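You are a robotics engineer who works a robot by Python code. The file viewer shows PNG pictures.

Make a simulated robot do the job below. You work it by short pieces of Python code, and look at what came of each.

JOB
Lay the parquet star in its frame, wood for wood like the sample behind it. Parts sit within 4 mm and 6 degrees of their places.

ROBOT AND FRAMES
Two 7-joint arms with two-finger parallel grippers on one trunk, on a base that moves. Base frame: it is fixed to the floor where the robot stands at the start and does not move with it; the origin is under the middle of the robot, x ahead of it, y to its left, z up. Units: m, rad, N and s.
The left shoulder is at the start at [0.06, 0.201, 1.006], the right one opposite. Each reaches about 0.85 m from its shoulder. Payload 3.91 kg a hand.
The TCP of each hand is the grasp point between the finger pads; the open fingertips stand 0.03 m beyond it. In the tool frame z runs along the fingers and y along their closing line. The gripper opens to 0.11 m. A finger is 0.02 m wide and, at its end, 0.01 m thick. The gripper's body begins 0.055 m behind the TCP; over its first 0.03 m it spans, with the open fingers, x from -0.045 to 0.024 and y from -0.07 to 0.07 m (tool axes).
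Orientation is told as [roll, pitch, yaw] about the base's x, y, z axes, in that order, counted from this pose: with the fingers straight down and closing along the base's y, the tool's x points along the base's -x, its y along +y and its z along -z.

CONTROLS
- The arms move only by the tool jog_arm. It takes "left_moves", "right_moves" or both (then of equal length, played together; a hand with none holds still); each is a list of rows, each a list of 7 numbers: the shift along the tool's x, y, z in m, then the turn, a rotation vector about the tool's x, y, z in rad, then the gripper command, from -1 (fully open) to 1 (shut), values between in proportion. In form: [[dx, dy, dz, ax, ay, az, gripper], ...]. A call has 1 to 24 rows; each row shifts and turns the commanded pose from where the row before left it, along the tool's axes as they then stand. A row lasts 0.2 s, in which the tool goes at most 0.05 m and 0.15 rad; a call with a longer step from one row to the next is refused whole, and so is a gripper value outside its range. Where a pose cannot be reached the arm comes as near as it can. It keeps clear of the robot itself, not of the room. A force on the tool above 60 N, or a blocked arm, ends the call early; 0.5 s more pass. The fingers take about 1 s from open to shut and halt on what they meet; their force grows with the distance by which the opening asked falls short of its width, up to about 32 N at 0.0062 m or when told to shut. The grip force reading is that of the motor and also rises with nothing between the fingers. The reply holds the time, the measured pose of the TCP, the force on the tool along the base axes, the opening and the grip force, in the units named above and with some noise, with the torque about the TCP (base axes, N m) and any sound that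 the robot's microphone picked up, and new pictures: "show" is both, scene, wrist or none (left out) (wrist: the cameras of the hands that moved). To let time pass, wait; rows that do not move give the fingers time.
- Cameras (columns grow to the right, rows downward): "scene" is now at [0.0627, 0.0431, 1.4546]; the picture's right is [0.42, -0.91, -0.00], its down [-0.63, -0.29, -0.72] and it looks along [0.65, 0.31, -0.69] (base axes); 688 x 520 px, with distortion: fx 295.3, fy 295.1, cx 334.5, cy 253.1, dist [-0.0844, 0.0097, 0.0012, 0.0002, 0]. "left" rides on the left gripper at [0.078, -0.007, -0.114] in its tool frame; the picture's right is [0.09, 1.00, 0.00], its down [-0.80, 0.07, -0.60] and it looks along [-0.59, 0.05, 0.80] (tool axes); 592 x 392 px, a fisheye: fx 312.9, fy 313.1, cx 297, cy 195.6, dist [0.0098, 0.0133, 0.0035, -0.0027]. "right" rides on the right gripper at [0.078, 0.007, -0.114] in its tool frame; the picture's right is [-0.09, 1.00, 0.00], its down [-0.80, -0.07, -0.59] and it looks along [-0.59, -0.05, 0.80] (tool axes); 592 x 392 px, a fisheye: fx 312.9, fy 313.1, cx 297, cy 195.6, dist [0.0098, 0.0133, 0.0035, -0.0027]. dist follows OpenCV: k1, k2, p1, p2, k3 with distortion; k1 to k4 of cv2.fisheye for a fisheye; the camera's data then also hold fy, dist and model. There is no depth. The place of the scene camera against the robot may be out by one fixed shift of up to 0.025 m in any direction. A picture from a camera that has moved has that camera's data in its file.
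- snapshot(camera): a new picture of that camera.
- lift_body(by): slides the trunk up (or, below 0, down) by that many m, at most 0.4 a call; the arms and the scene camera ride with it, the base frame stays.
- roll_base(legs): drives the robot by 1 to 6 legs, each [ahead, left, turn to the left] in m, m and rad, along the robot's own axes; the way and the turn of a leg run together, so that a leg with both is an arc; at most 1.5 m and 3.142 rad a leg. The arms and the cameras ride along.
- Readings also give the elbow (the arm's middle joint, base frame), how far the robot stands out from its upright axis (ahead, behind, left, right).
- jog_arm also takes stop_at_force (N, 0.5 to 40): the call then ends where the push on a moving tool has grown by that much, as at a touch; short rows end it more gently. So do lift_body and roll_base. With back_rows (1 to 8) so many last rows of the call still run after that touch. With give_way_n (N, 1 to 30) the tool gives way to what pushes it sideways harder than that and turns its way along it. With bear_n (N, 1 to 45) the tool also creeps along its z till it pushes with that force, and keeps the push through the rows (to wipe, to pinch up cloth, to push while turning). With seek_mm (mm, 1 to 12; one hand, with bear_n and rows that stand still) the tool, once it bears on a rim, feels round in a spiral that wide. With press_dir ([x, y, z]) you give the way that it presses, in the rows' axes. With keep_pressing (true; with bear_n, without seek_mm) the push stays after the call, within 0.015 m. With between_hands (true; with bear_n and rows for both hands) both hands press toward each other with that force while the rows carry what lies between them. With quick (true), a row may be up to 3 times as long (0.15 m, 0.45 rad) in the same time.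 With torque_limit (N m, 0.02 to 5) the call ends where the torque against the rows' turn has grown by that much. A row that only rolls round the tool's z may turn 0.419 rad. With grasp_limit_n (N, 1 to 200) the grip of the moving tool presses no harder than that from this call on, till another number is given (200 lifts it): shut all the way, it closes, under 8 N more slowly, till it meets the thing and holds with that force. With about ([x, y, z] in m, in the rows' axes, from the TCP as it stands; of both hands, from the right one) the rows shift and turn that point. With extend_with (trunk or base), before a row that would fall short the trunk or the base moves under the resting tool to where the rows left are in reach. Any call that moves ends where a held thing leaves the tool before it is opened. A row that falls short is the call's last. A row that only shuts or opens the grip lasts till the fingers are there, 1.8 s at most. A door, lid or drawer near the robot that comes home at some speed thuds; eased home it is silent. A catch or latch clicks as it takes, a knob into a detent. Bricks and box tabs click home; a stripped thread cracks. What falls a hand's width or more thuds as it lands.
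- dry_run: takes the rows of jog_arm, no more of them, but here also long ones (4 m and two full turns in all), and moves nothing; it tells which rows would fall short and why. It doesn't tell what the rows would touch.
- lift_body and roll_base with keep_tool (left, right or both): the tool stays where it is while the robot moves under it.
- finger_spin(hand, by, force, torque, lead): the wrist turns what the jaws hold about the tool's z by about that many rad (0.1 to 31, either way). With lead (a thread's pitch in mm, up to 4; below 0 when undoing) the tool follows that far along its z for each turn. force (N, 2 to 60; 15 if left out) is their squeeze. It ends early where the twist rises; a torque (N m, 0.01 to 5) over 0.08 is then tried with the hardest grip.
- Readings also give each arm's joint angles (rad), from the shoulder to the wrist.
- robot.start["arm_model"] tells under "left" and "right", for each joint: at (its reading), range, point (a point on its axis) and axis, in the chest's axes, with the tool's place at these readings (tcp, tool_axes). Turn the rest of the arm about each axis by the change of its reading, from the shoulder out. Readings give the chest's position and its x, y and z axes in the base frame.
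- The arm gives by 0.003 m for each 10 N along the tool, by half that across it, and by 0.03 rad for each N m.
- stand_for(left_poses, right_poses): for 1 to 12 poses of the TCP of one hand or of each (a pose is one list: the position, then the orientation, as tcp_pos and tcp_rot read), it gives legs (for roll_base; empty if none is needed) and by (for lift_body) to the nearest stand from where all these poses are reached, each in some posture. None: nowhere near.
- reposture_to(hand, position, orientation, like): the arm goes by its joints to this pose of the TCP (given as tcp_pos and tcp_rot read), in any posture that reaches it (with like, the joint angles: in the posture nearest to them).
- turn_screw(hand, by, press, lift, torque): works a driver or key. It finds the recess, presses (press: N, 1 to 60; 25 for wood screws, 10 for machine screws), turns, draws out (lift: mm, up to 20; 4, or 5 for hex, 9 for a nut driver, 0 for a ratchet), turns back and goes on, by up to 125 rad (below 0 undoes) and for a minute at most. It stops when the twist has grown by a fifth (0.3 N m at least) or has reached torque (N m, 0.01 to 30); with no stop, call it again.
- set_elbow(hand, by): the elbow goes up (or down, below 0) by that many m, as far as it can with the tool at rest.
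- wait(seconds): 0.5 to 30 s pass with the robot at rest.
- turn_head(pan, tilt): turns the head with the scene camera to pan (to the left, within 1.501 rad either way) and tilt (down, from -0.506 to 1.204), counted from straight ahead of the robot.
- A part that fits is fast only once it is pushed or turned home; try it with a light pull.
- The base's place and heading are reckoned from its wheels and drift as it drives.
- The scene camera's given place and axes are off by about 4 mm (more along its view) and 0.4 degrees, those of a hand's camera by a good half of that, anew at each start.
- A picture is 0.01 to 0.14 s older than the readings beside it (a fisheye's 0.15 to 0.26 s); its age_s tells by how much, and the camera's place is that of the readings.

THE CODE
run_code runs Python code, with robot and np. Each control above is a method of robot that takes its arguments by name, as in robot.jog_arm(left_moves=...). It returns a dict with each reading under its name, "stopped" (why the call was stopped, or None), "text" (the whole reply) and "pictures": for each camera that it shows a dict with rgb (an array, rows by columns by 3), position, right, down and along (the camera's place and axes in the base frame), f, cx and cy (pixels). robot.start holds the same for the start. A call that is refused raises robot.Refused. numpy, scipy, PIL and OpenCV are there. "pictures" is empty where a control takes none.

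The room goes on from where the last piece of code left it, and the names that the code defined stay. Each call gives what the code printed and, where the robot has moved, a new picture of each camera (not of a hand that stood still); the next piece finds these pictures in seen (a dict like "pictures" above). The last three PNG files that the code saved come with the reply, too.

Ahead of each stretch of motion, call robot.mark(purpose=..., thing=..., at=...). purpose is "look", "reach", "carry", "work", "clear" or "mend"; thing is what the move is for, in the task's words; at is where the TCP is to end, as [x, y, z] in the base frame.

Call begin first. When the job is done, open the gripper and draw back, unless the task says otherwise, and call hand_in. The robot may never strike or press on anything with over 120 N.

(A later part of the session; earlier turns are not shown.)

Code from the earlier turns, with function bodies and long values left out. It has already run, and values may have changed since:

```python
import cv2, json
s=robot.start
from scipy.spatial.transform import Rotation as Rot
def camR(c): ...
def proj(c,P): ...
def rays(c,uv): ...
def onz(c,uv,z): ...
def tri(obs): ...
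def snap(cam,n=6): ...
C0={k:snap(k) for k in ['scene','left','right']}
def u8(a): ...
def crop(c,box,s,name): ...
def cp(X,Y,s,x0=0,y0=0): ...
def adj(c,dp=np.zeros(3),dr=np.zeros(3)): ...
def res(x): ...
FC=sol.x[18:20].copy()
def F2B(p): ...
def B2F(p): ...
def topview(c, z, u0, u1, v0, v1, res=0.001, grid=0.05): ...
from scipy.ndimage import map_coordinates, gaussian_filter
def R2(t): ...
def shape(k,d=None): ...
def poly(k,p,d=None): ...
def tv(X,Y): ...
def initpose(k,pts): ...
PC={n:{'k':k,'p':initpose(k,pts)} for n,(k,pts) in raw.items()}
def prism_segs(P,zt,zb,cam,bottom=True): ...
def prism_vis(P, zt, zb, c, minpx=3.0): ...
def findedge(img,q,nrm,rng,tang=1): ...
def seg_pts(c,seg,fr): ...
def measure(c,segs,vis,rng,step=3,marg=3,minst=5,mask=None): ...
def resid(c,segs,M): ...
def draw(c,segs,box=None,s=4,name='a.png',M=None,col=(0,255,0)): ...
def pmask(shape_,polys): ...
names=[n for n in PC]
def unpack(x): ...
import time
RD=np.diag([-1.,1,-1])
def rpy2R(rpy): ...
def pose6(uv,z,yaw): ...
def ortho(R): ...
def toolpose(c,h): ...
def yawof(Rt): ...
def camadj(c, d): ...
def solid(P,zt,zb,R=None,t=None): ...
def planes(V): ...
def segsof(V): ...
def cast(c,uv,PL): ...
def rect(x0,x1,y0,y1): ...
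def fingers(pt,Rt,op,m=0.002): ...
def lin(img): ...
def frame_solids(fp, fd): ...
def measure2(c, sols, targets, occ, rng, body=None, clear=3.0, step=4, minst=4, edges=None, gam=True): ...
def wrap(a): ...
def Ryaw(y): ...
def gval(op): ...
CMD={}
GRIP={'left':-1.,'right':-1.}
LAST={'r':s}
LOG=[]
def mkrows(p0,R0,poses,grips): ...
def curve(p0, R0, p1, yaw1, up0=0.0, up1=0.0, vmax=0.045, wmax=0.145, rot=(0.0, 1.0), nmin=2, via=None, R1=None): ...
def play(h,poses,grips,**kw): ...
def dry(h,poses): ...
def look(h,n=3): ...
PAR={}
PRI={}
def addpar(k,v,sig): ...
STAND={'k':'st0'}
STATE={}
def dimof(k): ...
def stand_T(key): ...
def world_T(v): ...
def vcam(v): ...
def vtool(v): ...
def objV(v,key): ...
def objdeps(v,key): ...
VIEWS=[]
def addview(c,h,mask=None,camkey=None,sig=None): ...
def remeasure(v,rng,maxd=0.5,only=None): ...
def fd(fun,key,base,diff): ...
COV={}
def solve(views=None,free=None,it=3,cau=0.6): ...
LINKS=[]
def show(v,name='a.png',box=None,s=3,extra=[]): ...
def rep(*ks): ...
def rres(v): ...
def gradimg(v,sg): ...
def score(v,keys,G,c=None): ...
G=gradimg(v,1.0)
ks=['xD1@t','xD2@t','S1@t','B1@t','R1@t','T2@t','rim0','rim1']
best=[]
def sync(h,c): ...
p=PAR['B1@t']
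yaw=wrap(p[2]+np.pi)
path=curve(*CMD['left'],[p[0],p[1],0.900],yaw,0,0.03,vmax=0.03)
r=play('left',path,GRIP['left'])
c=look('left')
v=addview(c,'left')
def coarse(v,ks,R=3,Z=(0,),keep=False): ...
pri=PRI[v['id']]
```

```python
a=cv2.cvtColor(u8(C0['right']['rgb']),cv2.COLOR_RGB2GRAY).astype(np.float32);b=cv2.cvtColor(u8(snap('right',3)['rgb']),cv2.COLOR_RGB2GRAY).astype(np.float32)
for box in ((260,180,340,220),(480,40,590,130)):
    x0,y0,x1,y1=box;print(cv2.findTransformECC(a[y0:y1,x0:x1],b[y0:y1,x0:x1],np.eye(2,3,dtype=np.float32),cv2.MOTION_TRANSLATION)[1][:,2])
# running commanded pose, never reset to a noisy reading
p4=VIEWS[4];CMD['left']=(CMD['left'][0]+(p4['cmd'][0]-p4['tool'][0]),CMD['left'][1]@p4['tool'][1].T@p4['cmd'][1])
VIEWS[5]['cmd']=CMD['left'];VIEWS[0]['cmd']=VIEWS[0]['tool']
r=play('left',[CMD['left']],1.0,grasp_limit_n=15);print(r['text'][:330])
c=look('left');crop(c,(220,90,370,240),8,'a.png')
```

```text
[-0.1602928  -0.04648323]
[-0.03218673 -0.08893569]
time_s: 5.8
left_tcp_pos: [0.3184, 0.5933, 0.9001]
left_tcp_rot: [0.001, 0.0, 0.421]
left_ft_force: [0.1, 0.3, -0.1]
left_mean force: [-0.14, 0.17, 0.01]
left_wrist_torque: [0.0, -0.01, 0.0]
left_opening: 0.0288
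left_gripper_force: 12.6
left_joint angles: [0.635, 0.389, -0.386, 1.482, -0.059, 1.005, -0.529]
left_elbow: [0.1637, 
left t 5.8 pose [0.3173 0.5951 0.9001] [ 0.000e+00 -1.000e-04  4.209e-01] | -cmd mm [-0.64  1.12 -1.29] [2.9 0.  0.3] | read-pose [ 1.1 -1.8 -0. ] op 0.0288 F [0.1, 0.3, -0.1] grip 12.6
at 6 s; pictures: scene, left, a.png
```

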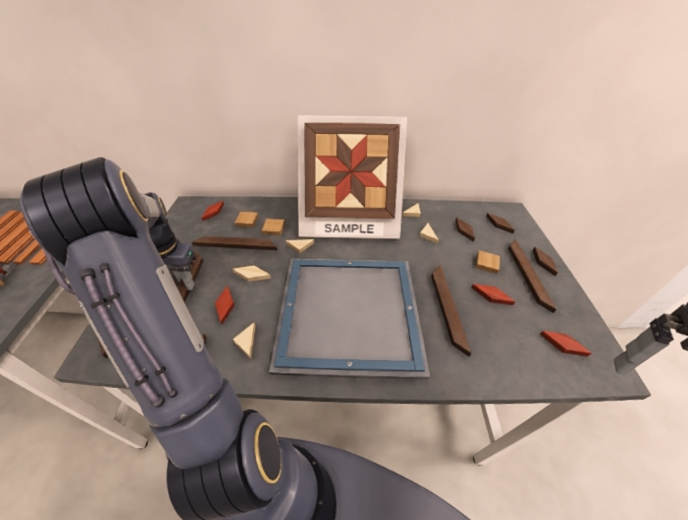

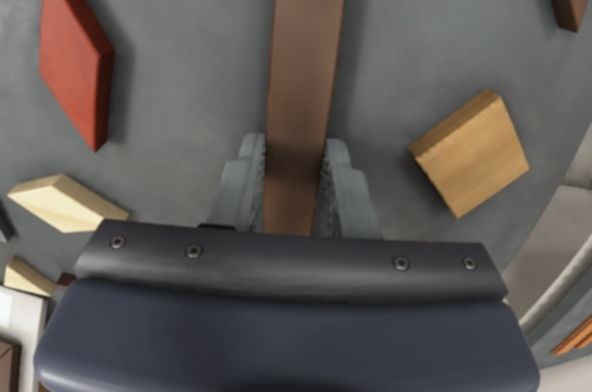

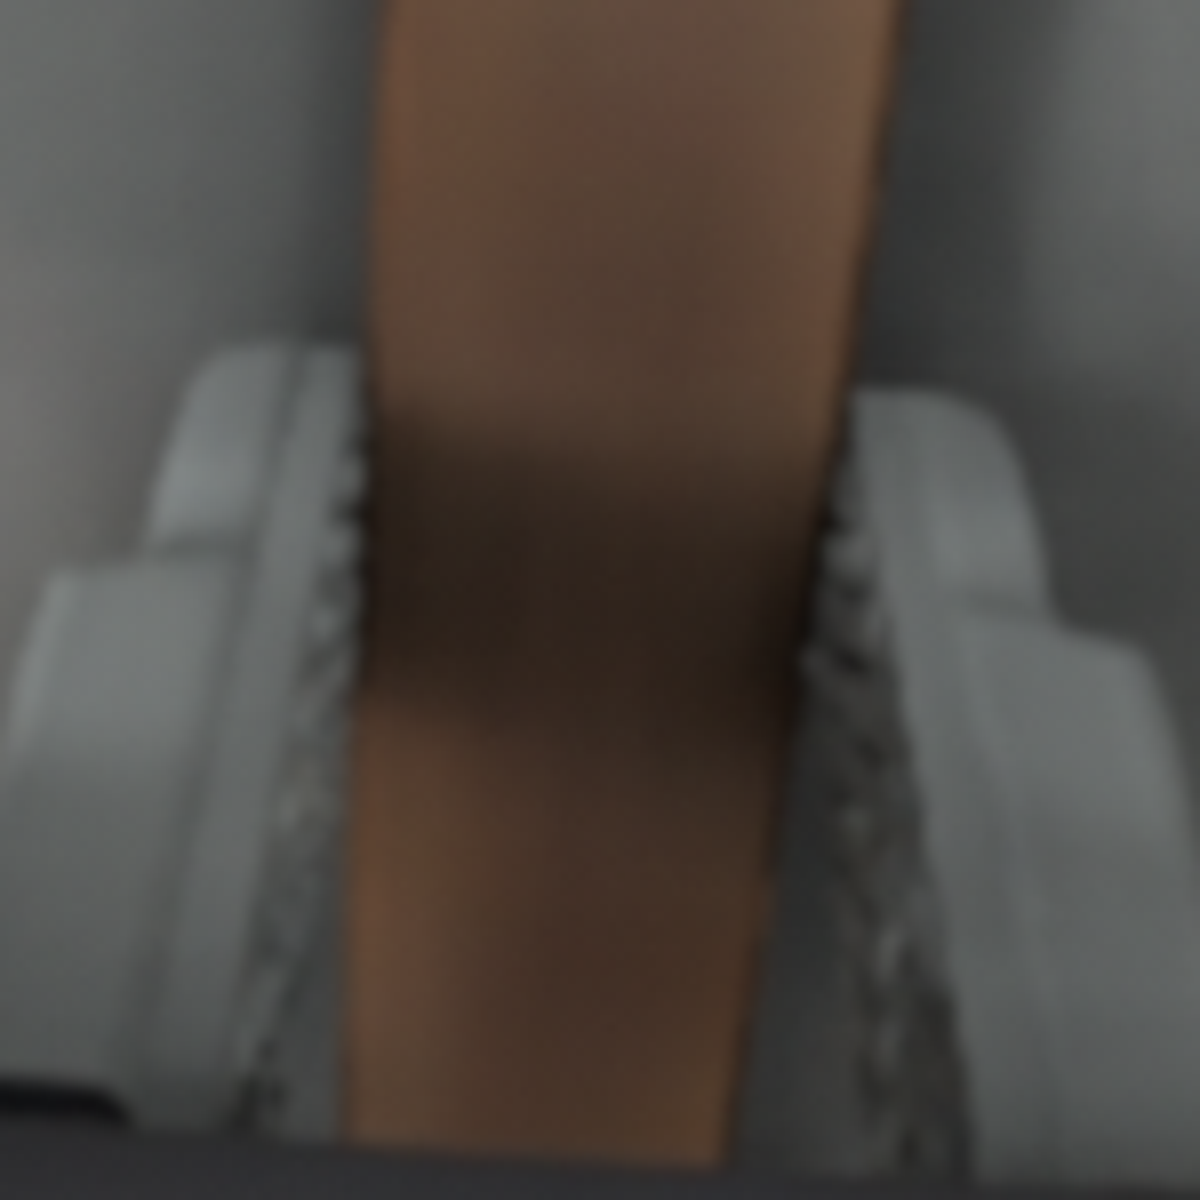

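```python
c=LOG[-1]
crop(c,(400,80,540,225),7,'a.png');crop(c,(0,0,140,240),5,'b.png')
def prof(c,x0,x1,y): print(np.round(c['rgb'][y,x0:x1]).astype(int).T)
prof(c,262,280,40);prof(c,330,350,40);prof(c,86,120,70)
```

```text
[[ 83  81  79  78  76  74  74  74  78  84  94 106 113 113 112 111 112 112]
 [ 85  84  81  79  78  76  75  73  71  70  72  81  88  89  88  88  88  87]
 [ 85  82  81  79  77  75  74  70  66  60  60  67  73  74  74  73  73  73]]
[[118 118 119 120 119 119 117 109  96  81  72  65  62  60  60  62  63  64
   64  65]
 [ 93  93  94  95  94  94  92  85  74  64  61  61  62  61  62  64  64  65
   65  65]
 [ 77  77  78  78  78  78  76  69  59  52  54  58  60  60  61  62  63  64
   64  65]]
[[179 180 180 181 181 180 180 179 175 163 140 112  87  67  54  48  45  44
   44  43  43  43  42  41  38  35  36  37  38  40  42  45  48  52]
 [ 95  96  95  97  97  96  96  95  93  83  65  45  32  24  20  19  19  19
   18  18  17  17  17  17  16  17  23  30  36  39  42  45  48  52]
 [ 80  81  81  82  81  81  80  80  77  68  50  33  21  15  12  13  14  14
   13  12  12  12  12  12  12  14  21  29  35  39  42  45  48  51]]
at 6 s; pictures: a.png, b.png
```

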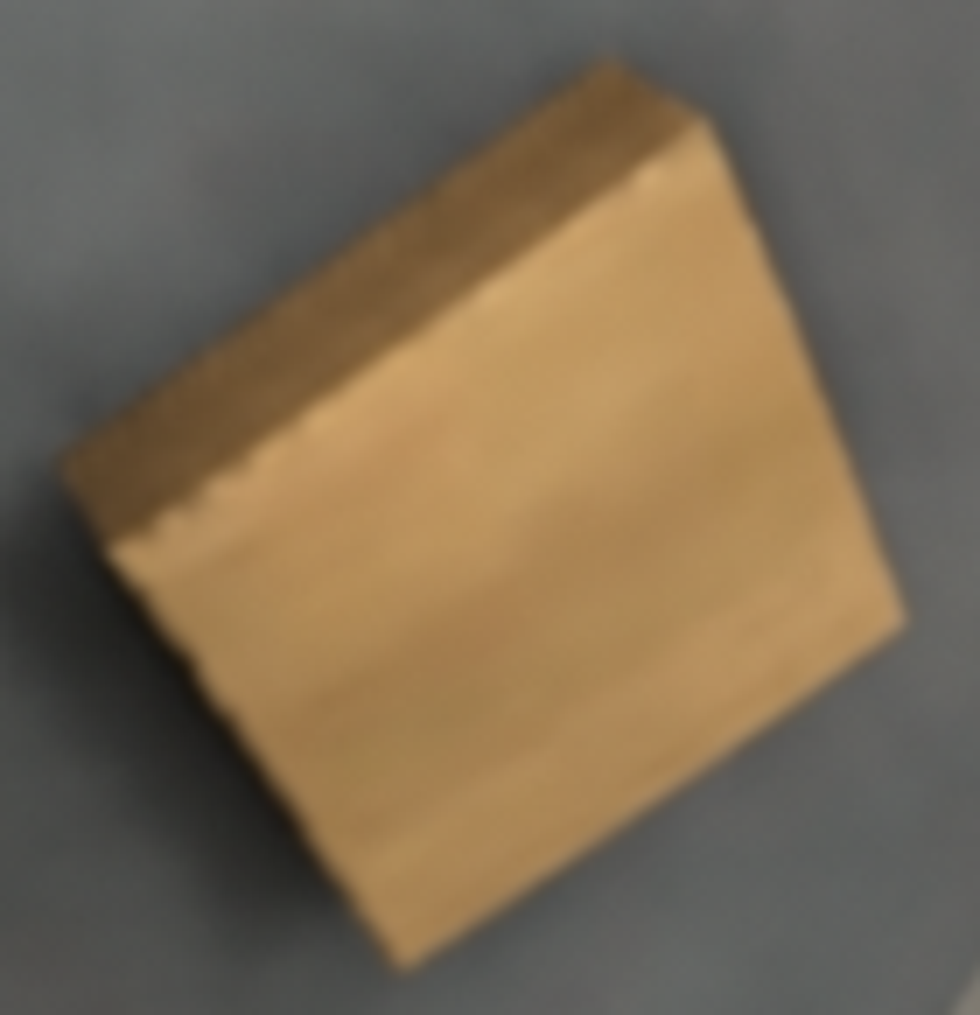

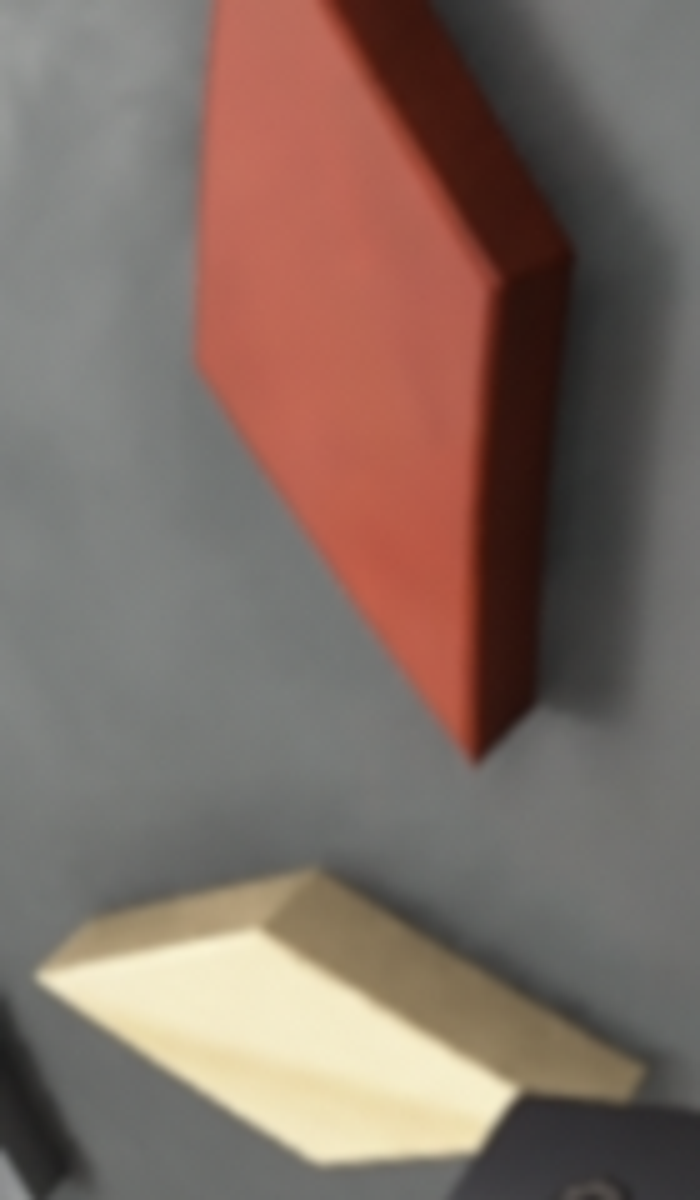

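```python
def shift(a,b,box):
    x0,y0,x1,y1=box;f=lambda c:c['rgb'][y0:y1,x0:x1].mean(2).astype(np.float32)
    return np.round(cv2.findTransformECC(f(a),f(b),np.eye(2,3,dtype=np.float32),cv2.MOTION_TRANSLATION)[1][:,2],2)
for box in ((30,20,130,165),(400,80,540,222)): print(shift(LOG[1],LOG[2],box),shift(LOG[2],seen['left'],box) if 'left' in seen else None)
def measure2(c,sols,targets,occ,rng,body=None,clear=3.,step=4,minst=3,edges=None,nrim=0):
    PL=[planes(V) for V in sols+occ];ns=len(sols);H,W=c['rgb'].shape[:2];out={}
    for k in targets:
        M=[];V=sols[k];n=len(V)//2;isrim=bool(edges and k in edges)
        for i,sg in enumerate(segsof(V)):
            if isrim and i not in edges[k]: continue
            X=sg[0]+np.linspace(0,1,9)[:,None]*(sg[1]-sg[0])
            if (((X-c['position'])@c['along'])<0.01).all(): continue
            e=proj(c,X);Lp=np.linalg.norm(np.diff(e,axis=0),axis=1).sum()
            if Lp<10: continue
            fr=np.linspace(3/Lp,1-3/Lp,int(min(120,max(2,(Lp-6)/step))))
            q,nr=seg_pts(c,sg,fr);ok=(q[:,0]>6)&(q[:,0]<W-7)&(q[:,1]>6)&(q[:,1]<H-7)
            if body is not None: ok&=~body[np.clip(q[:,1].astype(int),0,H-1),np.clip(q[:,0].astype(int),0,W-1)]
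            if not ok.any(): continue
            fr,q,nr=fr[ok],q[ok],nr[ok];offs=np.array([-clear,-clear*.6,-0.3,0.3,clear*.6,clear])
            ids,dep=cast(c,(q[:,None]+offs[None,:,None]*nr[:,None]).reshape(-1,2),PL);ids=ids.reshape(-1,6);dep=dep.reshape(-1,6)
            d0=np.linalg.norm(sg[0]+fr[:,None]*(sg[1]-sg[0])-c['position'],axis=1)
            own=[k*16+(0 if i<n else 1),k*16+2+i%n]
            ok=(ids[:,0]==ids[:,1])&(ids[:,1]==ids[:,2])&(ids[:,3]==ids[:,4])&(ids[:,4]==ids[:,5])&(ids[:,2]!=ids[:,3])&(ids.max(1)<ns*16)
            ok&=(np.isin(ids[:,2],own)|np.isin(ids[:,3],own))&(dep[:,2:4].min(1)>d0-0.003)
            if not ok.any(): continue
            fr,q,nr,ids=fr[ok],q[ok],nr[ok],ids[ok]
            oth=np.where(np.isin(ids[:,2],own),ids[:,3],ids[:,2])
            bg=(oth<0)|np.isin(oth//16,list(edges or []))
            # class 0: outline against grey or blue, 1: own top against own side, 2: against other wood, 3: rim
            cl=np.where(isrim,3,np.where(bg,0,np.where(oth//16==k,1,2)))*np.ones(len(fr),int)
            d,st=findedge(c['rgb'],q,nr,rng)
            if (cl==0).any():
                d2,s2=findedge(c['chr'],q[cl==0],nr[cl==0],rng);d[cl==0]=d2;st[cl==0]=s2
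            ok=~np.isnan(d)&(st>minst)
            if ok.any(): M.append((i,fr[ok],q[ok]+d[ok,None]*nr[ok],nr[ok],st[ok],cl[ok]))
        if M: out[k]=M
    return out
def chroma(img):
    a=img[...,0]-img[...,2];return np.stack([a,a*0.7,a*0],-1)
def remeasure(v,rng,maxd=0.5,only=None):
    if 'chr' not in v: v['chr']=chroma(v['rgb'])
    c=vcam(v);keys=[];sols=[]
    for k in v['objs']:
        V=objV(v,k);d=V-c['position'];dn=np.linalg.norm(d,axis=1)
        if (d@c['along']/dn).max()<0.3 or (v['h']!='scene' and np.linalg.norm(d.mean(0))>maxd+0.1): continue
        keys.append(k);sols.append(V)
    occ=fingers(*vtool(v),v['op']) if v['h']!='scene' else []
    tg=[i for i,k in enumerate(keys) if k not in v['skip'] and (only is None or k in only) and (v['h']=='scene' or np.linalg.norm(sols[i].mean(0)-c['position'])<maxd)]
    M=measure2(c,sols,tg,occ,rng,v['mask'],clear={'scene':2.,'left':3.,'right':2.5}[v['h']],step=3 if v['h']=='scene' else 4,edges={i:[1,3,7] for i,k in enumerate(keys) if k.startswith('rim')})
    if only is None: v['M']={}
    else:
        for k in only: v['M'].pop(k,None)
    for i,m in M.items():
        nv=len(sols[i]);n=nv//2;Wt=[];sg=[]
        for e,fr,q,nr,st,cl in m:
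            w=np.zeros((len(fr),nv));w[:,e]=1-fr;w[:,(e//n)*n+(e%n+1)%n]=fr;Wt.append(w)
            sg.append(0.35*(1.5 if e>=n else 1)*np.where(cl==2,1.5,1)*np.sqrt(max(1,len(fr)/4))*np.sqrt(1+(8/st)**2))
        v['M'][keys[i]]=dict(W=np.concatenate(Wt),q=np.concatenate([a[2] for a in m]),n=np.concatenate([a[3] for a in m]),sig=np.concatenate(sg),e=np.concatenate([np.full(len(a[1]),a[0]) for a in m]),cl=np.concatenate([a[5] for a in m]))
for i in range(2):
    for w in VIEWS: remeasure(w,1.8,0.65)
    solve()
rep('cam_left','cam_right','z','dim','fr','frame','v5','v4','v0','v1')
def eres(v,keys=None):
    c=vcam(v)
    for k,m in v['M'].items():
        if keys and k not in keys: continue
        V=objV(v,k);X=m['W']@V;n=len(V)//2;o=[]
        for e in np.unique(m['e']):
          for cl in np.unique(m['cl'][m['e']==e]):
            i=(m['e']==e)&(m['cl']==cl);ed=V[(e%n+1)%n]-V[e%n];nr=np.cross(ed,[0,0,1.]);nr/=np.linalg.norm(nr)
            g=((proj(c,X[i]+nr*1e-4)-proj(c,X[i]))*m['n'][i]).sum(1)/0.1
            o.append('e%d/c%d n%d %+.2f'%(e,cl,i.sum(),np.median(-((proj(c,X[i])-m['q'][i])*m['n'][i]).sum(1)/g)))
        print(' ',v['id'],k,'; '.join(o))
eres(VIEWS[5]);eres(VIEWS[4])
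```

```text
[1.04 0.12] [0.   0.01]
[-0.77  0.35] [ 0. -0.]
cam_left [-1.03 -1.13 -0.47  5.86 -2.37  0.12] +- [1.44 1.45 1.44 1.98 2.06 2.25]
cam_right [ 0.4  -0.15 -0.86 -0.76  1.77 -0.36] +- [1.71 1.65 1.61 3.1  3.08 2.75]
z [863.68  14.5  874.87 881.45] +- [1.6  0.13 1.65 1.59]
dim [ 57.06  57.01  59.38 252.95  28.99] +- [0.18 0.21 0.42 0.87 0.14]
fr [127.72 147.09] +- [0.37 0.41]
frame [433.63 188.1  409.67] +- [1.35 1.32 2.61]
v5 [ 0.18 -0.58 -0.65  0.73  0.6   0.31] +- [0.89 0.9  0.88 1.87 1.76 1.72]
v4 [-0.55 -1.65  1.41 -3.13  1.93 -1.72] +- [0.89 0.91 0.85 1.93 1.86 1.7 ]
v0 [ 0.64  1.26 -0.93  0.14 -0.42  0.75] +- [0.97 0.98 0.89 1.74 1.97 1.72]
v1 [-0.33  0.26  0.34  0.53 -0.53  0.68] +- [1.35 1.38 1.35 2.64 2.71 2.57]
  v5 xD2@t e0/c1 n10 +0.12; e1/c1 n8 +0.02; e2/c0 n15 +0.98; e3/c0 n1 +0.66; e4/c0 n16 +0.76; e5/c0 n9 +0.19
  v5 S1@t e0/c1 n24 -0.09; e1/c0 n16 -0.01; e2/c0 n20 -0.04; e3/c0 n17 -0.05; e4/c0 n23 +0.15
  v5 B1@t e0/c0 n48 +0.02; e2/c0 n47 -0.03
  v5 R1@t e0/c1 n22 -0.74; e1/c1 n13 -0.13; e2/c0 n16 -0.15; e3/c0 n22 -0.08; e4/c0 n21 +0.04; e5/c0 n11 +0.09
  v5 W1@t e0/c0 n4 +0.00; e3/c1 n5 -0.04; e7/c0 n5 +0.40
  v5 T2@t e0/c0 n6 +0.84; e1/c1 n10 +0.21; e4/c0 n11 +0.93
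  v4 rim0 e1/c3 n9 -0.27; e3/c3 n6 +0.23; e7/c3 n5 +0.06
  v4 rim1 e1/c3 n43 +0.17; e3/c3 n34 +0.37
  v4 xD1@t e0/c1 n3 +0.17; e3/c0 n3 +0.16; e4/c0 n5 +0.32
  v4 xD2@t e0/c1 n12 +0.16; e1/c1 n8 +0.02; e2/c0 n11 +0.55; e3/c0 n10 +0.73; e4/c0 n12 +0.39; e5/c0 n8 +0.29
  v4 S1@t e0/c1 n15 -0.10; e1/c0 n13 +0.10; e2/c0 n13 -0.04; e3/c0 n13 +0.01; e4/c0 n14 +0.02
  v4 B1@t e0/c0 n54 +0.08; e2/c0 n47 +0.04; e3/c0 n7 -0.02
  v4 R1@t e0/c1 n14 -0.34; e1/c1 n6 -0.20; e2/c0 n8 -0.28; e3/c0 n13 -0.17; e4/c0 n8 -0.05; e5/c0 n6 -0.05
  v4 W1@t e0/c0 n1 -0.17; e3/c1 n1 +0.15; e7/c0 n1 +0.02
  v4 B2@t e4/c0 n7 -0.88
  v4 T2@t e0/c0 n4 +0.19; e1/c1 n4 +0.05; e2/c0 n5 +0.04; e4/c0 n5 +0.17
at 6 s; pictures: none, as the robot has not moved
```

```python
WOOD={n:{'x':0,'T':0,'S':1,'R':2,'W':3,'B':3}[n[0]] for n in names};WOOD['xT']=3
for h in ('left','right','scene'): addpar('bias_'+h,np.zeros(20),0.4)
_rem=remeasure
def remeasure(v,rng,maxd=0.5,only=None):
    _rem(v,rng,maxd,only);c=vcam(v)
    for k,m in v['M'].items():
        if 'bi' in m: continue
        V=objV(v,k);n=len(V)//2;e=m['e'];X=m['W']@V;ed=V[(e%n+1)%n]-V[e%n];nr=np.cross(ed,[0,0,1.])
        m['sg']=np.sign(((proj(c,X+nr*1e-3)-proj(c,X))*m['n']).sum(1))
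        if k.startswith('rim'): m['bi']=16+np.where(e==7,3,np.where(e==1,0,1))
        else: m['bi']=4*WOOD[k.split('@')[0]]+np.where(e>=n,3,m['cl'])
def solve(views=None,free=None,it=3,cau=0.6):
    views=[v for v in (views or VIEWS) if v['on']]
    keys=[k for k in PAR if free is None or k in free];off={};N=0
    for k in keys: off[k]=N;N+=len(PAR[k])
    for _ in range(it):
        H=np.zeros((N,N));g=np.zeros(N)
        for k in keys:
            m,sg=PRI[k];i=np.arange(off[k],off[k]+len(m));H[i,i]+=1/sg**2;g[i]+=(PAR[k]-m)/sg**2
        for fn,deps in LINKS:
            dk=[k for k in dict.fromkeys(deps) if k in off]
            if not dk: continue
            r0=fn();J=np.concatenate([fd(fn,k,r0,lambda a,b:a-b) for k in dk]).T;i=np.concatenate([np.arange(off[k],off[k]+len(PAR[k])) for k in dk])
            H[np.ix_(i,i)]+=J.T@J;g[i]+=J.T@r0
        for v in views:
            c=vcam(v);dc={};bk='bias_'+v['h']
            for k in (v['camkey'],v['id'],v['st']):
                if k in off and k!='st0': dc[k]=fd(lambda:vcam(v),k,c,lambda a,b:np.r_[a['position']-b['position'],Rot.from_matrix(camR(a).T@camR(b)).as_rotvec()])
            for key,m in v['M'].items():
                V=objV(v,key);X=m['W']@V;q0=proj(c,X);r=((q0-m['q'])*m['n']).sum(1)+m['sg']*PAR[bk][m['bi']];m['r']=r
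                G=np.stack([((proj(c,X+1e-6*e)-q0)*m['n']).sum(1)/1e-6 for e in np.eye(3)],1)
                Gc=-np.c_[G,np.cross(X-c['position'],G)];Js={k:Gc@d.T for k,d in dc.items()}
                WG=(m['W'][:,:,None]*G[:,None,:]).reshape(len(G),-1)
                for k in objdeps(v,key):
                    if k not in off or k=='st0': continue
                    ck=(key,k,_,id(H)) if '@h' not in key else None
                    dV=DVC.get(ck) if ck else None
                    if dV is None:
                        dV=fd(lambda:objV(v,key),k,V,lambda a,b:a-b)
                        if ck: DVC[ck]=dV
                    Js[k]=Js.get(k,0)+WG@dV.reshape(len(dV),-1).T
                if bk in off: Js[bk]=np.eye(20)[m['bi']]*m['sg'][:,None]
                if not Js: continue
                J=np.concatenate(list(Js.values()),1);i=np.concatenate([np.arange(off[k],off[k]+len(PAR[k])) for k in Js])
                w=1/m['sig']**2/(1+(r/cau)**2)
                H[np.ix_(i,i)]+=J.T@(J*w[:,None]);g[i]+=J.T@(w*r)
        DVC.clear()
        Hi=np.linalg.inv(H);dx=-Hi@g
        for k in keys: PAR[k]+=dx[off[k]:off[k]+len(PAR[k])]
    sd=np.sqrt(np.diag(Hi))
    for k in keys: COV[k]=sd[off[k]:off[k]+len(PAR[k])]
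    COV['_']=(Hi,off)
DVC={}
def fuse(v):
    m=np.r_[0.65*(v['read'][0]-v['tool'][0]),0.5*Rot.from_matrix(v['read'][1]@v['tool'][1].T).as_rotvec()]
    addpar(v['id'],m,[.001]*3+[.002]*3)
for w in VIEWS[:2]: w['read']=(np.array(s[w['h']+'_tcp_pos']),rpy2R(s[w['h']+'_tcp_rot']))
for w in VIEWS:
    if w['h']!='scene': old=PAR[w['id']].copy();fuse(w);PAR[w['id']][:]=old
def worldpose(v,key):
    p=PAR[key];pt,Rt=vtool(v);Rh=Rt@RD;R=Rh@Rot.from_euler('zyx',[p[2],p[5],p[4]]).as_matrix()
    return pt+Rh@[p[0],p[1],p[3]],R
def grab(n,h,v,src=None):
    # the part n is now in the hand h; v is the picture at the closed grip
    src=src or STATE[n];key=n+'@h';PC[n]['hand']=h
    while key in PAR: key+='h'
    pt,Rt=vtool(v);Rh=Rt@RD;zi=0 if '@t' in src else 2;p=PAR[src];q=Rh.T@(np.r_[p[:2],PAR['z'][zi]+PAR['z'][1]]-pt)
    addpar(key,[q[0],q[1],wrap(p[2]-yawof(Rt)[2]),q[2],0,0],[.003,.003,.05,.003,.01,.01]);STATE[n]=key
    v['objs']=[key if k==src else k for k in v['objs']]
    def fn():
        c,R=worldpose(v,key);Rh=vtool(v)[1]@RD;d=Rh.T@(c-np.r_[PAR[src][:2],PAR['z'][zi]+PAR['z'][1]])
        return np.r_[d/[.0002 if PC[n]['k']=='B' else .0006,.003,.0002],R[:2,2]/0.002]
    LINKS.append((fn,[key,src,'z',v['id'],v['st']]));return key
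v=addview(LOG[2],'left');fuse(v);PAR[v['id']][:]=PAR['v5']+np.r_[VIEWS[5]['tool'][0]-v['tool'][0]+[0,0,0.001],Rot.from_matrix(VIEWS[5]['tool'][1]@v['tool'][1].T).as_rotvec()]
hk=grab('B1','left',v)
LINKS.append((lambda:np.array([(PAR['dim'][4]-0.0291)/0.0003]),['dim']))
remeasure(v,4);solve([v],[v['id'],hk],cau=2)
for i in range(2):
    for w in VIEWS: remeasure(w,1.8,0.65)
    solve()
rep('cam_left','cam_right','z','dim','fr','frame','v6','v5','v4','v0','v1',hk)
for h in ('left','right','scene'): print(np.round(PAR['bias_'+h].reshape(5,4),2).tolist())
rres(v);show(v);
```

```text
cam_left [-0.32 -1.15 -1.1   4.43 -1.1   0.13] +- [1.2  1.27 1.25 1.69 1.72 1.93]
cam_right [ 0.21 -0.91 -1.1   0.69  2.29  0.31] +- [1.65 1.59 1.56 3.12 3.02 2.53]
z [862.47  15.1  874.18 880.8 ] +- [1.4 0.2 1.7 1.4]
dim [ 56.66  56.95  56.28 254.61  29.13] +- [0.27 0.36 0.59 0.88 0.16]
fr [128.11 146.75] +- [0.53 0.57]
frame [433.8  188.31 406.49] +- [1.24 1.19 2.43]
v6 [-0.04 -1.44  0.28 -0.12  0.42  1.05] +- [0.54 0.54 0.53 1.39 1.19 1.11]
v5 [ 0.71 -0.2  -1.36  0.78  0.41 -0.17] +- [0.54 0.54 0.53 1.32 1.18 1.1 ]
v4 [-0.31 -1.65  1.24 -2.16  0.79 -2.2 ] +- [0.54 0.55 0.53 1.41 1.34 1.09]
v0 [ 0.16  0.34 -1.19  0.89 -1.51 -0.89] +- [0.71 0.71 0.61 1.28 1.46 1.18]
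v1 [ 0.18 -0.54  0.04 -0.08 -0.83  0.09] +- [0.95 0.96 0.95 1.9  1.92 1.85]
B1@h [-5.70000e-01 -2.83000e+00  3.13666e+03 -2.28200e+01 -8.00000e-02
 -2.50000e-01] +- [1.27 1.21 3.55 1.32 2.29 2.34]
[[0.7, 0.39, 0.0, 0.26], [0.21, 0.06, 0.0, -0.14], [0.11, -0.26, 0.0, -0.19], [-0.01, 0.1, 0.0, -0.39], [0.31, 0.08, 0.0, 0.01]]
[[0.0, 0.0, 0.0, 0.0], [0.0, 0.0, 0.0, 0.0], [-0.06, -0.07, 0.0, -0.02], [0.04, -0.19, 0.0, 0.0], [0.0, -0.25, 0.0, 0.0]]
[[0.27, 0.34, 0.0, 0.08], [0.06, 0.22, 0.0, -0.28], [0.02, 0.06, 0.0, -0.6], [-0.08, 0.01, 0.0, -1.13], [0.53, -0.17, 0.0, 0.0]]
v6 {'xD2@t': (57, 0.07), 'S1@t': (99, 0.06), 'B1@h': (59, 0.09), 'R1@t': (105, 0.14), 'W1@t': (14, 0.27), 'T2@t': (29, 0.08)}
at 6 s; pictures: a.png
```

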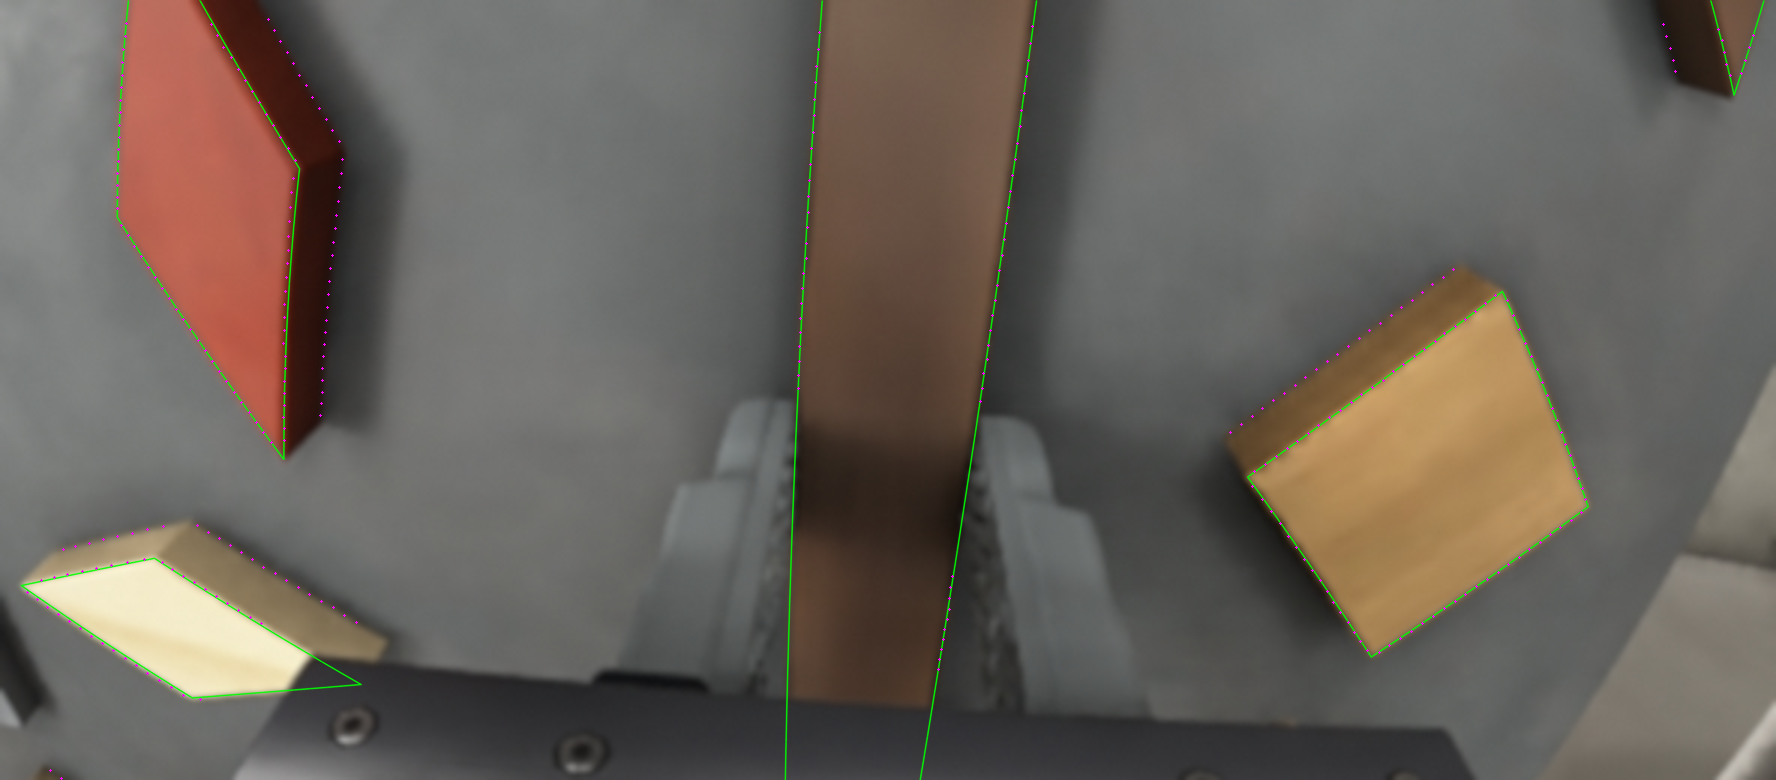

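```python
def centred(key):
    k=PC[key.split('@')[0]]['k'];p=PAR[key];m,sg=PRI[key]
    opts={'B':[0,np.pi],'T':[0,np.pi],'S':np.arange(4)*np.pi/2,'D':[np.pi/8,-np.pi/8,np.pi*9/8,np.pi*7/8]}[k]
    d=[wrap(o-p[2]) for o in opts];m[2]=p[2]+d[int(np.argmin(np.abs(d)))];sg[2]=0.004 if k in 'BS' else 0.012;m[1]=0;sg[1]=0.0003 if k!='T' else 0.0006
centred(hk);solve(it=4);rep('cam_left',hk,'z')
def est(v):
    # true pose of the hand in world axes, and the map from world to the present base readings
    return vtool(v)
ERR={}
def seterr(v):
    h=v['h'];p,R=vtool(v);Rs,ts=stand_T(v['st']);p=Rs.T@(p-ts);R=Rs.T@R
    ERR[h]=(p-v['cmd'][0],R@v['cmd'][1].T)
def tocmd(h,p,yaw):
    Rs,ts=stand_T(STAND['k']);p=Rs.T@(np.array(p,float)-ts);R=Rs.T@Ryaw(yaw);dp,dR=ERR.get(h,(np.zeros(3),np.eye(3)))
    return p-dp,dR.T@R
def pathto(h,p,yaw,up0=0.,up1=0.,start=None,**kw):
    pc,Rc=tocmd(h,p,yaw);e=yawof(Rc);p0,R0=start or CMD[h];y0=yawof(R0)[2]
    turn=kw.pop('turn',None);dy=wrap(e[2]-y0)
    if turn is not None: dy=turn+wrap(dy-turn)
    return curve(p0,R0,pc,y0+dy,up0,up1,R1=e[:2],**kw)
def fr2w(u,vv,th=0.):
    f=PAR['frame'];return np.r_[f[:2]+R2(f[2])@[u,vv],f[2]+th]
def w2fr(p):
    f=PAR['frame'];return np.r_[R2(-f[2])@(np.array(p[:2])-f[:2]),wrap(p[2]-f[2])]
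def handfor(key,pw,zbot):
    q=PAR[key];yaw=wrap(pw[2]-q[2]);return np.r_[pw[:2]-R2(yaw)@q[:2],zbot+PAR['z'][1]-q[3]],yaw
def stripslot(psi,inset=0.,along=0.):
    d=PAR['fr'][0]-PAR['dim'][4]/2-inset;return fr2w(*(R2(psi)@[d,along]),psi+np.pi/2)
def L_(p): return [round(float(a),4) for a in p]
seterr(v);print(ERR)
pw=stripslot(np.pi/2,0.002);pe,yaw=handfor(hk,pw,PAR['z'][2]);print(pe,yaw)
path=pathto('left',[pe[0],pe[1],0.985],yaw,0.08,0.02);print(len(path),dry('left',path)['text'])
robot.mark(purpose='carry',thing='left border strip',at=L_(pe))
r=play('left',path,1.0);c=look('left');print(r['left_wrist_torque'])
```

```text
cam_left [ 2.2  -1.07 -1.06  4.6  -0.3  -0.92] +- [0.39 1.26 1.25 1.68 1.61 1.77]
B1@h [-6.00000e-01 -1.20000e-01  3.13968e+03 -2.30100e+01 -7.00000e-02
 -1.20000e-01] +- [1.27 0.29 2.67 1.32 2.29 2.34]
z [862.12  15.12 873.85 880.46] +- [1.39 0.2  1.7  1.4 ]
{'left': (array([-0.00049914, -0.000368  , -0.00113737]), array([[ 9.99999071e-01, -1.31613479e-03,  3.53419336e-04],
       [ 1.31711494e-03,  9.99995247e-01, -2.78757007e-03],
       [-3.49748839e-04,  2.78803297e-03,  9.99996052e-01]]))}
[0.38973167 0.29308327 0.91198614] 0.4096749592956854
10 every row is in reach
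left t 8.2 pose [0.389  0.2929 0.9874] [-0.0017 -0.0006  0.405 ] | -cmd mm [-1.27 -0.53  1.3 ] [ 1.5 -0.8 -3.3] | read-pose [ 1.1 -0.  -0.9] op 0.0288 F [0.4, -0.1, -1.4] grip 12.6
[0.02, -0.02, 0.04]
at 8 s; pictures: scene, left
```

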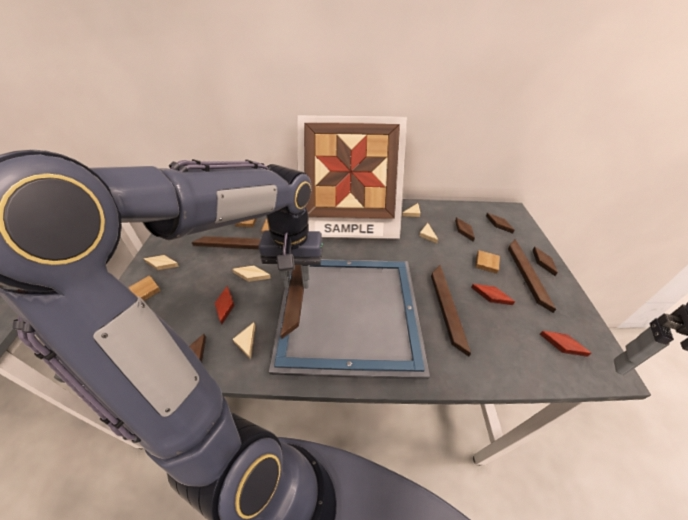

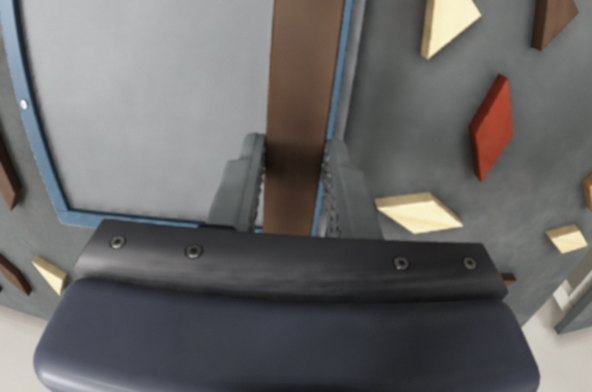

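```python
addpar('scr',[0.1377,0.0045,0.0008],[.002,.001,.0005])
_objV=objV;_deps=objdeps
def objV(v,key):
    if key.startswith('scr'):
        f=PAR['frame'];d,rr,dz=PAR['scr'];c=f[:2]+R2(f[2]+int(key[3])*np.pi/2)@[d,0];a=np.arange(12)*np.pi/6
        return np.c_[c[0]+rr*np.cos(a),c[1]+rr*np.sin(a),np.full(12,PAR['z'][3]+dz)]
    return _objV(v,key)
def objdeps(v,key): return ['frame','scr','z'] if key.startswith('scr') else _deps(v,key)
_rem2=remeasure
def remeasure(v,rng,maxd=0.5,only=None):
    _rem2(v,rng,maxd,only)
    if only is not None or v['h']=='scene': return
    c=vcam(v);PL=[planes(objV(v,k)) for k in v['objs'] if not k.startswith('rim') and np.linalg.norm(objV(v,k).mean(0)[:2]-FC)<0.3]+[planes(V) for V in fingers(*vtool(v),v['op'])]
    for k in range(4):
        key='scr%d'%k;V=objV(v,key)
        if np.linalg.norm(V[0]-c['position'])>0.42 or (V[0]-c['position'])@c['along']<0.02: continue
        q=proj(c,V);t=np.roll(q,-1,0)-np.roll(q,1,0);t/=np.linalg.norm(t,axis=1)[:,None];nr=np.stack([t[:,1],-t[:,0]],1);nr*=np.sign(((q-q.mean(0))*nr).sum(1))[:,None]
        if not((q[:,0]>7)&(q[:,0]<585)&(q[:,1]>7)&(q[:,1]<385)).all() or v['mask'][q[:,1].astype(int),q[:,0].astype(int)].any(): continue
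        ok=(cast(c,q+2.5*nr,PL)[0]<0)&(cast(c,q,PL)[0]<0)
        d,st=findedge(v['chr'],q,nr,min(rng,2.5),tang=0);ok&=~np.isnan(d)&(st>3)
        if ok.sum()<7: continue
        n=ok.sum();v['M'][key]=dict(W=np.eye(12)[ok],q=(q+d[:,None]*nr)[ok],n=nr[ok],sig=np.full(n,0.6),e=np.zeros(n,int),cl=np.full(n,3),sg=np.ones(n),bi=np.full(n,18))
def show(v,name='a.png',box=None,s=3,extra=[]):
    c=vcam(v);segs=[]
    for k in v['M']:
        V=objV(v,k)
        segs+=[(V[i],V[(i+1)%12]) for i in range(12)] if k.startswith('scr') else segsof(V)[:len(V)//2]
    return draw(c,segs+extra,box or ((0,0,592,260) if v['h']!='scene' else None),s,name,[(0,0,m['q']) for m in v['M'].values()])
def visible_keys(v,maxd=0.42):
    c=vcam(v);o=[]
    for k in v['objs']:
        if '@h' in k or k in v['skip']: continue
        V=objV(v,k);d=V-c['position'];dn=np.linalg.norm(d,axis=1)
        if (d@c['along']/dn).max()>0.5 and np.linalg.norm(d.mean(0))<maxd: o.append(k)
    return o
def register(c,R=3,full=True,skip=(),Z=(-2,0,2)):
    h=c['h'];v=addview(c,h);fuse(v);v['skip']=set(skip)
    b=coarse(v,visible_keys(v),R,Z)
    for rng in (3,2):
        remeasure(v,rng);solve([v],[v['id']],cau=rng/2.5,it=2)
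    refit(v,full);seterr(v)
    print(v['id'],'coarse',b[1:],'corr',np.round(PAR[v['id']]*1e3,1),'true-cmd',np.round(ERR[h][0]*1e3,2),np.round(Rot.from_matrix(ERR[h][1]).as_rotvec()*1e3,1));rres(v)
    return v
def refit(v,full=True):
    solve(it=2,cau=1.0);remeasure(v,1.6);solve(it=2)
t0=time.time()
for w in VIEWS: remeasure(w,1.8,0.65)
v=register(LOG[-1]);print(time.time()-t0)
rep('cam_left','z','dim','fr','frame','scr',hk);show(v);
```

```text
v7 coarse [-1.  3.  2.] corr [0.2 3.1 1.2 3.5 0.4 1.5] true-cmd [-1.02  2.57  2.49] [ 5.  -0.4 -1.9]
v7 {'rim0': (10, 0.44), 'rim1': (29, 0.16), 'rim3': (133, 0.21), 'xD2@t': (45, 0.12), 'S1@t': (4, 0.1), 'B1@h': (53, 0.13), 'R1@t': (66, 0.2), 'xT@t': (29, 0.09), 'T1@t': (39, 0.11), 'B3@t': (18, 0.13), 'scr3': (12, 0.17)}
5.868248224258423
cam_left [ 1.96 -0.39 -1.19  2.82  1.09 -0.28] +- [0.37 1.22 1.23 1.35 1.42 1.61]
z [861.37  15.19 873.   879.9 ] +- [1.37 0.19 1.53 1.36]
dim [ 56.81  57.47  56.49 255.86  29.2 ] +- [0.25 0.34 0.35 0.79 0.15]
fr [128.67 147.87] +- [0.48 0.48]
frame [434.69 188.88 405.15] +- [1.14 0.76 1.98]
scr [138.67   4.78   0.67] +- [0.36 0.42 0.23]
B1@h [ 5.80000e-01 -8.00000e-02  3.13936e+03 -2.30800e+01  4.50000e-01
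 -6.10000e-01] +- [1.22 0.29 2.32 1.31 2.27 2.31]
at 8 s; pictures: a.png
```

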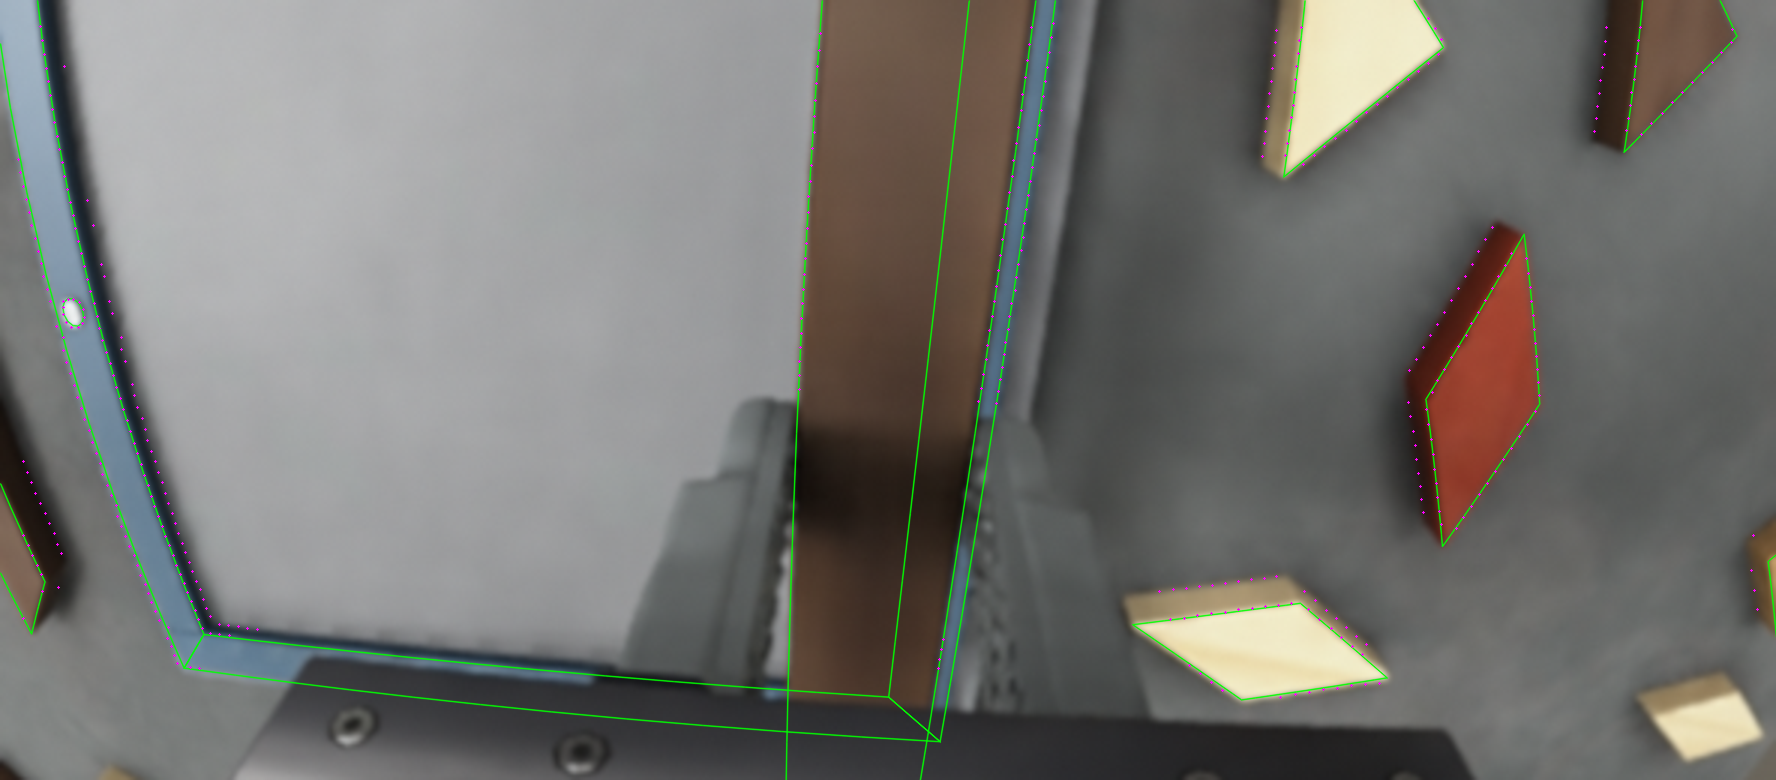

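```python
c2=snap('left',1)
for box in ((365,185,470,240),(460,60,530,190),(10,80,60,130)): print(shift(v,c2,box))
LAST['r']=robot.wait(seconds=0.5);c=look('left')
for box in ((365,185,470,240),(460,60,530,190),(10,80,60,130)): print(shift(v,c,box))
print(LAST['r']['text'][:300])
```

```text
[ 0.01 -0.  ]
[0.02 0.  ]
[ 0. -0.]
left t 8.7 pose [0.3888 0.2956 0.9877] [-2.600e-03 -1.000e-04  4.058e-01] | -cmd mm [-1.4   2.1   1.55] [ 0.4 -0.8 -2.6] | read-pose [ 1.2 -2.2 -1.1] op 0.0288 F [0.1, 0.3, -0.5] grip 13.0
[2.81 2.94]
[3.72 2.95]
[0.95 1.38]
time_s: 8.7
left_tcp_pos: [0.39, 0.2934, 0.9866]
left_tcp_rot: [-0.001, 0.0, 0.403]
left_ft_force: [0.1, 0.3, -0.5]
left_mean force: [-0.42, 0.15, -1.11]
left_wrist_torque: [0.0, 0.01, 0.01]
left_opening: 0.0288
left_gripper_force: 13.0
left_joint angles: [-0.009, 0.131, -0.087, 1.862, -0.368, 1.147
at 9 s; pictures: scene
```

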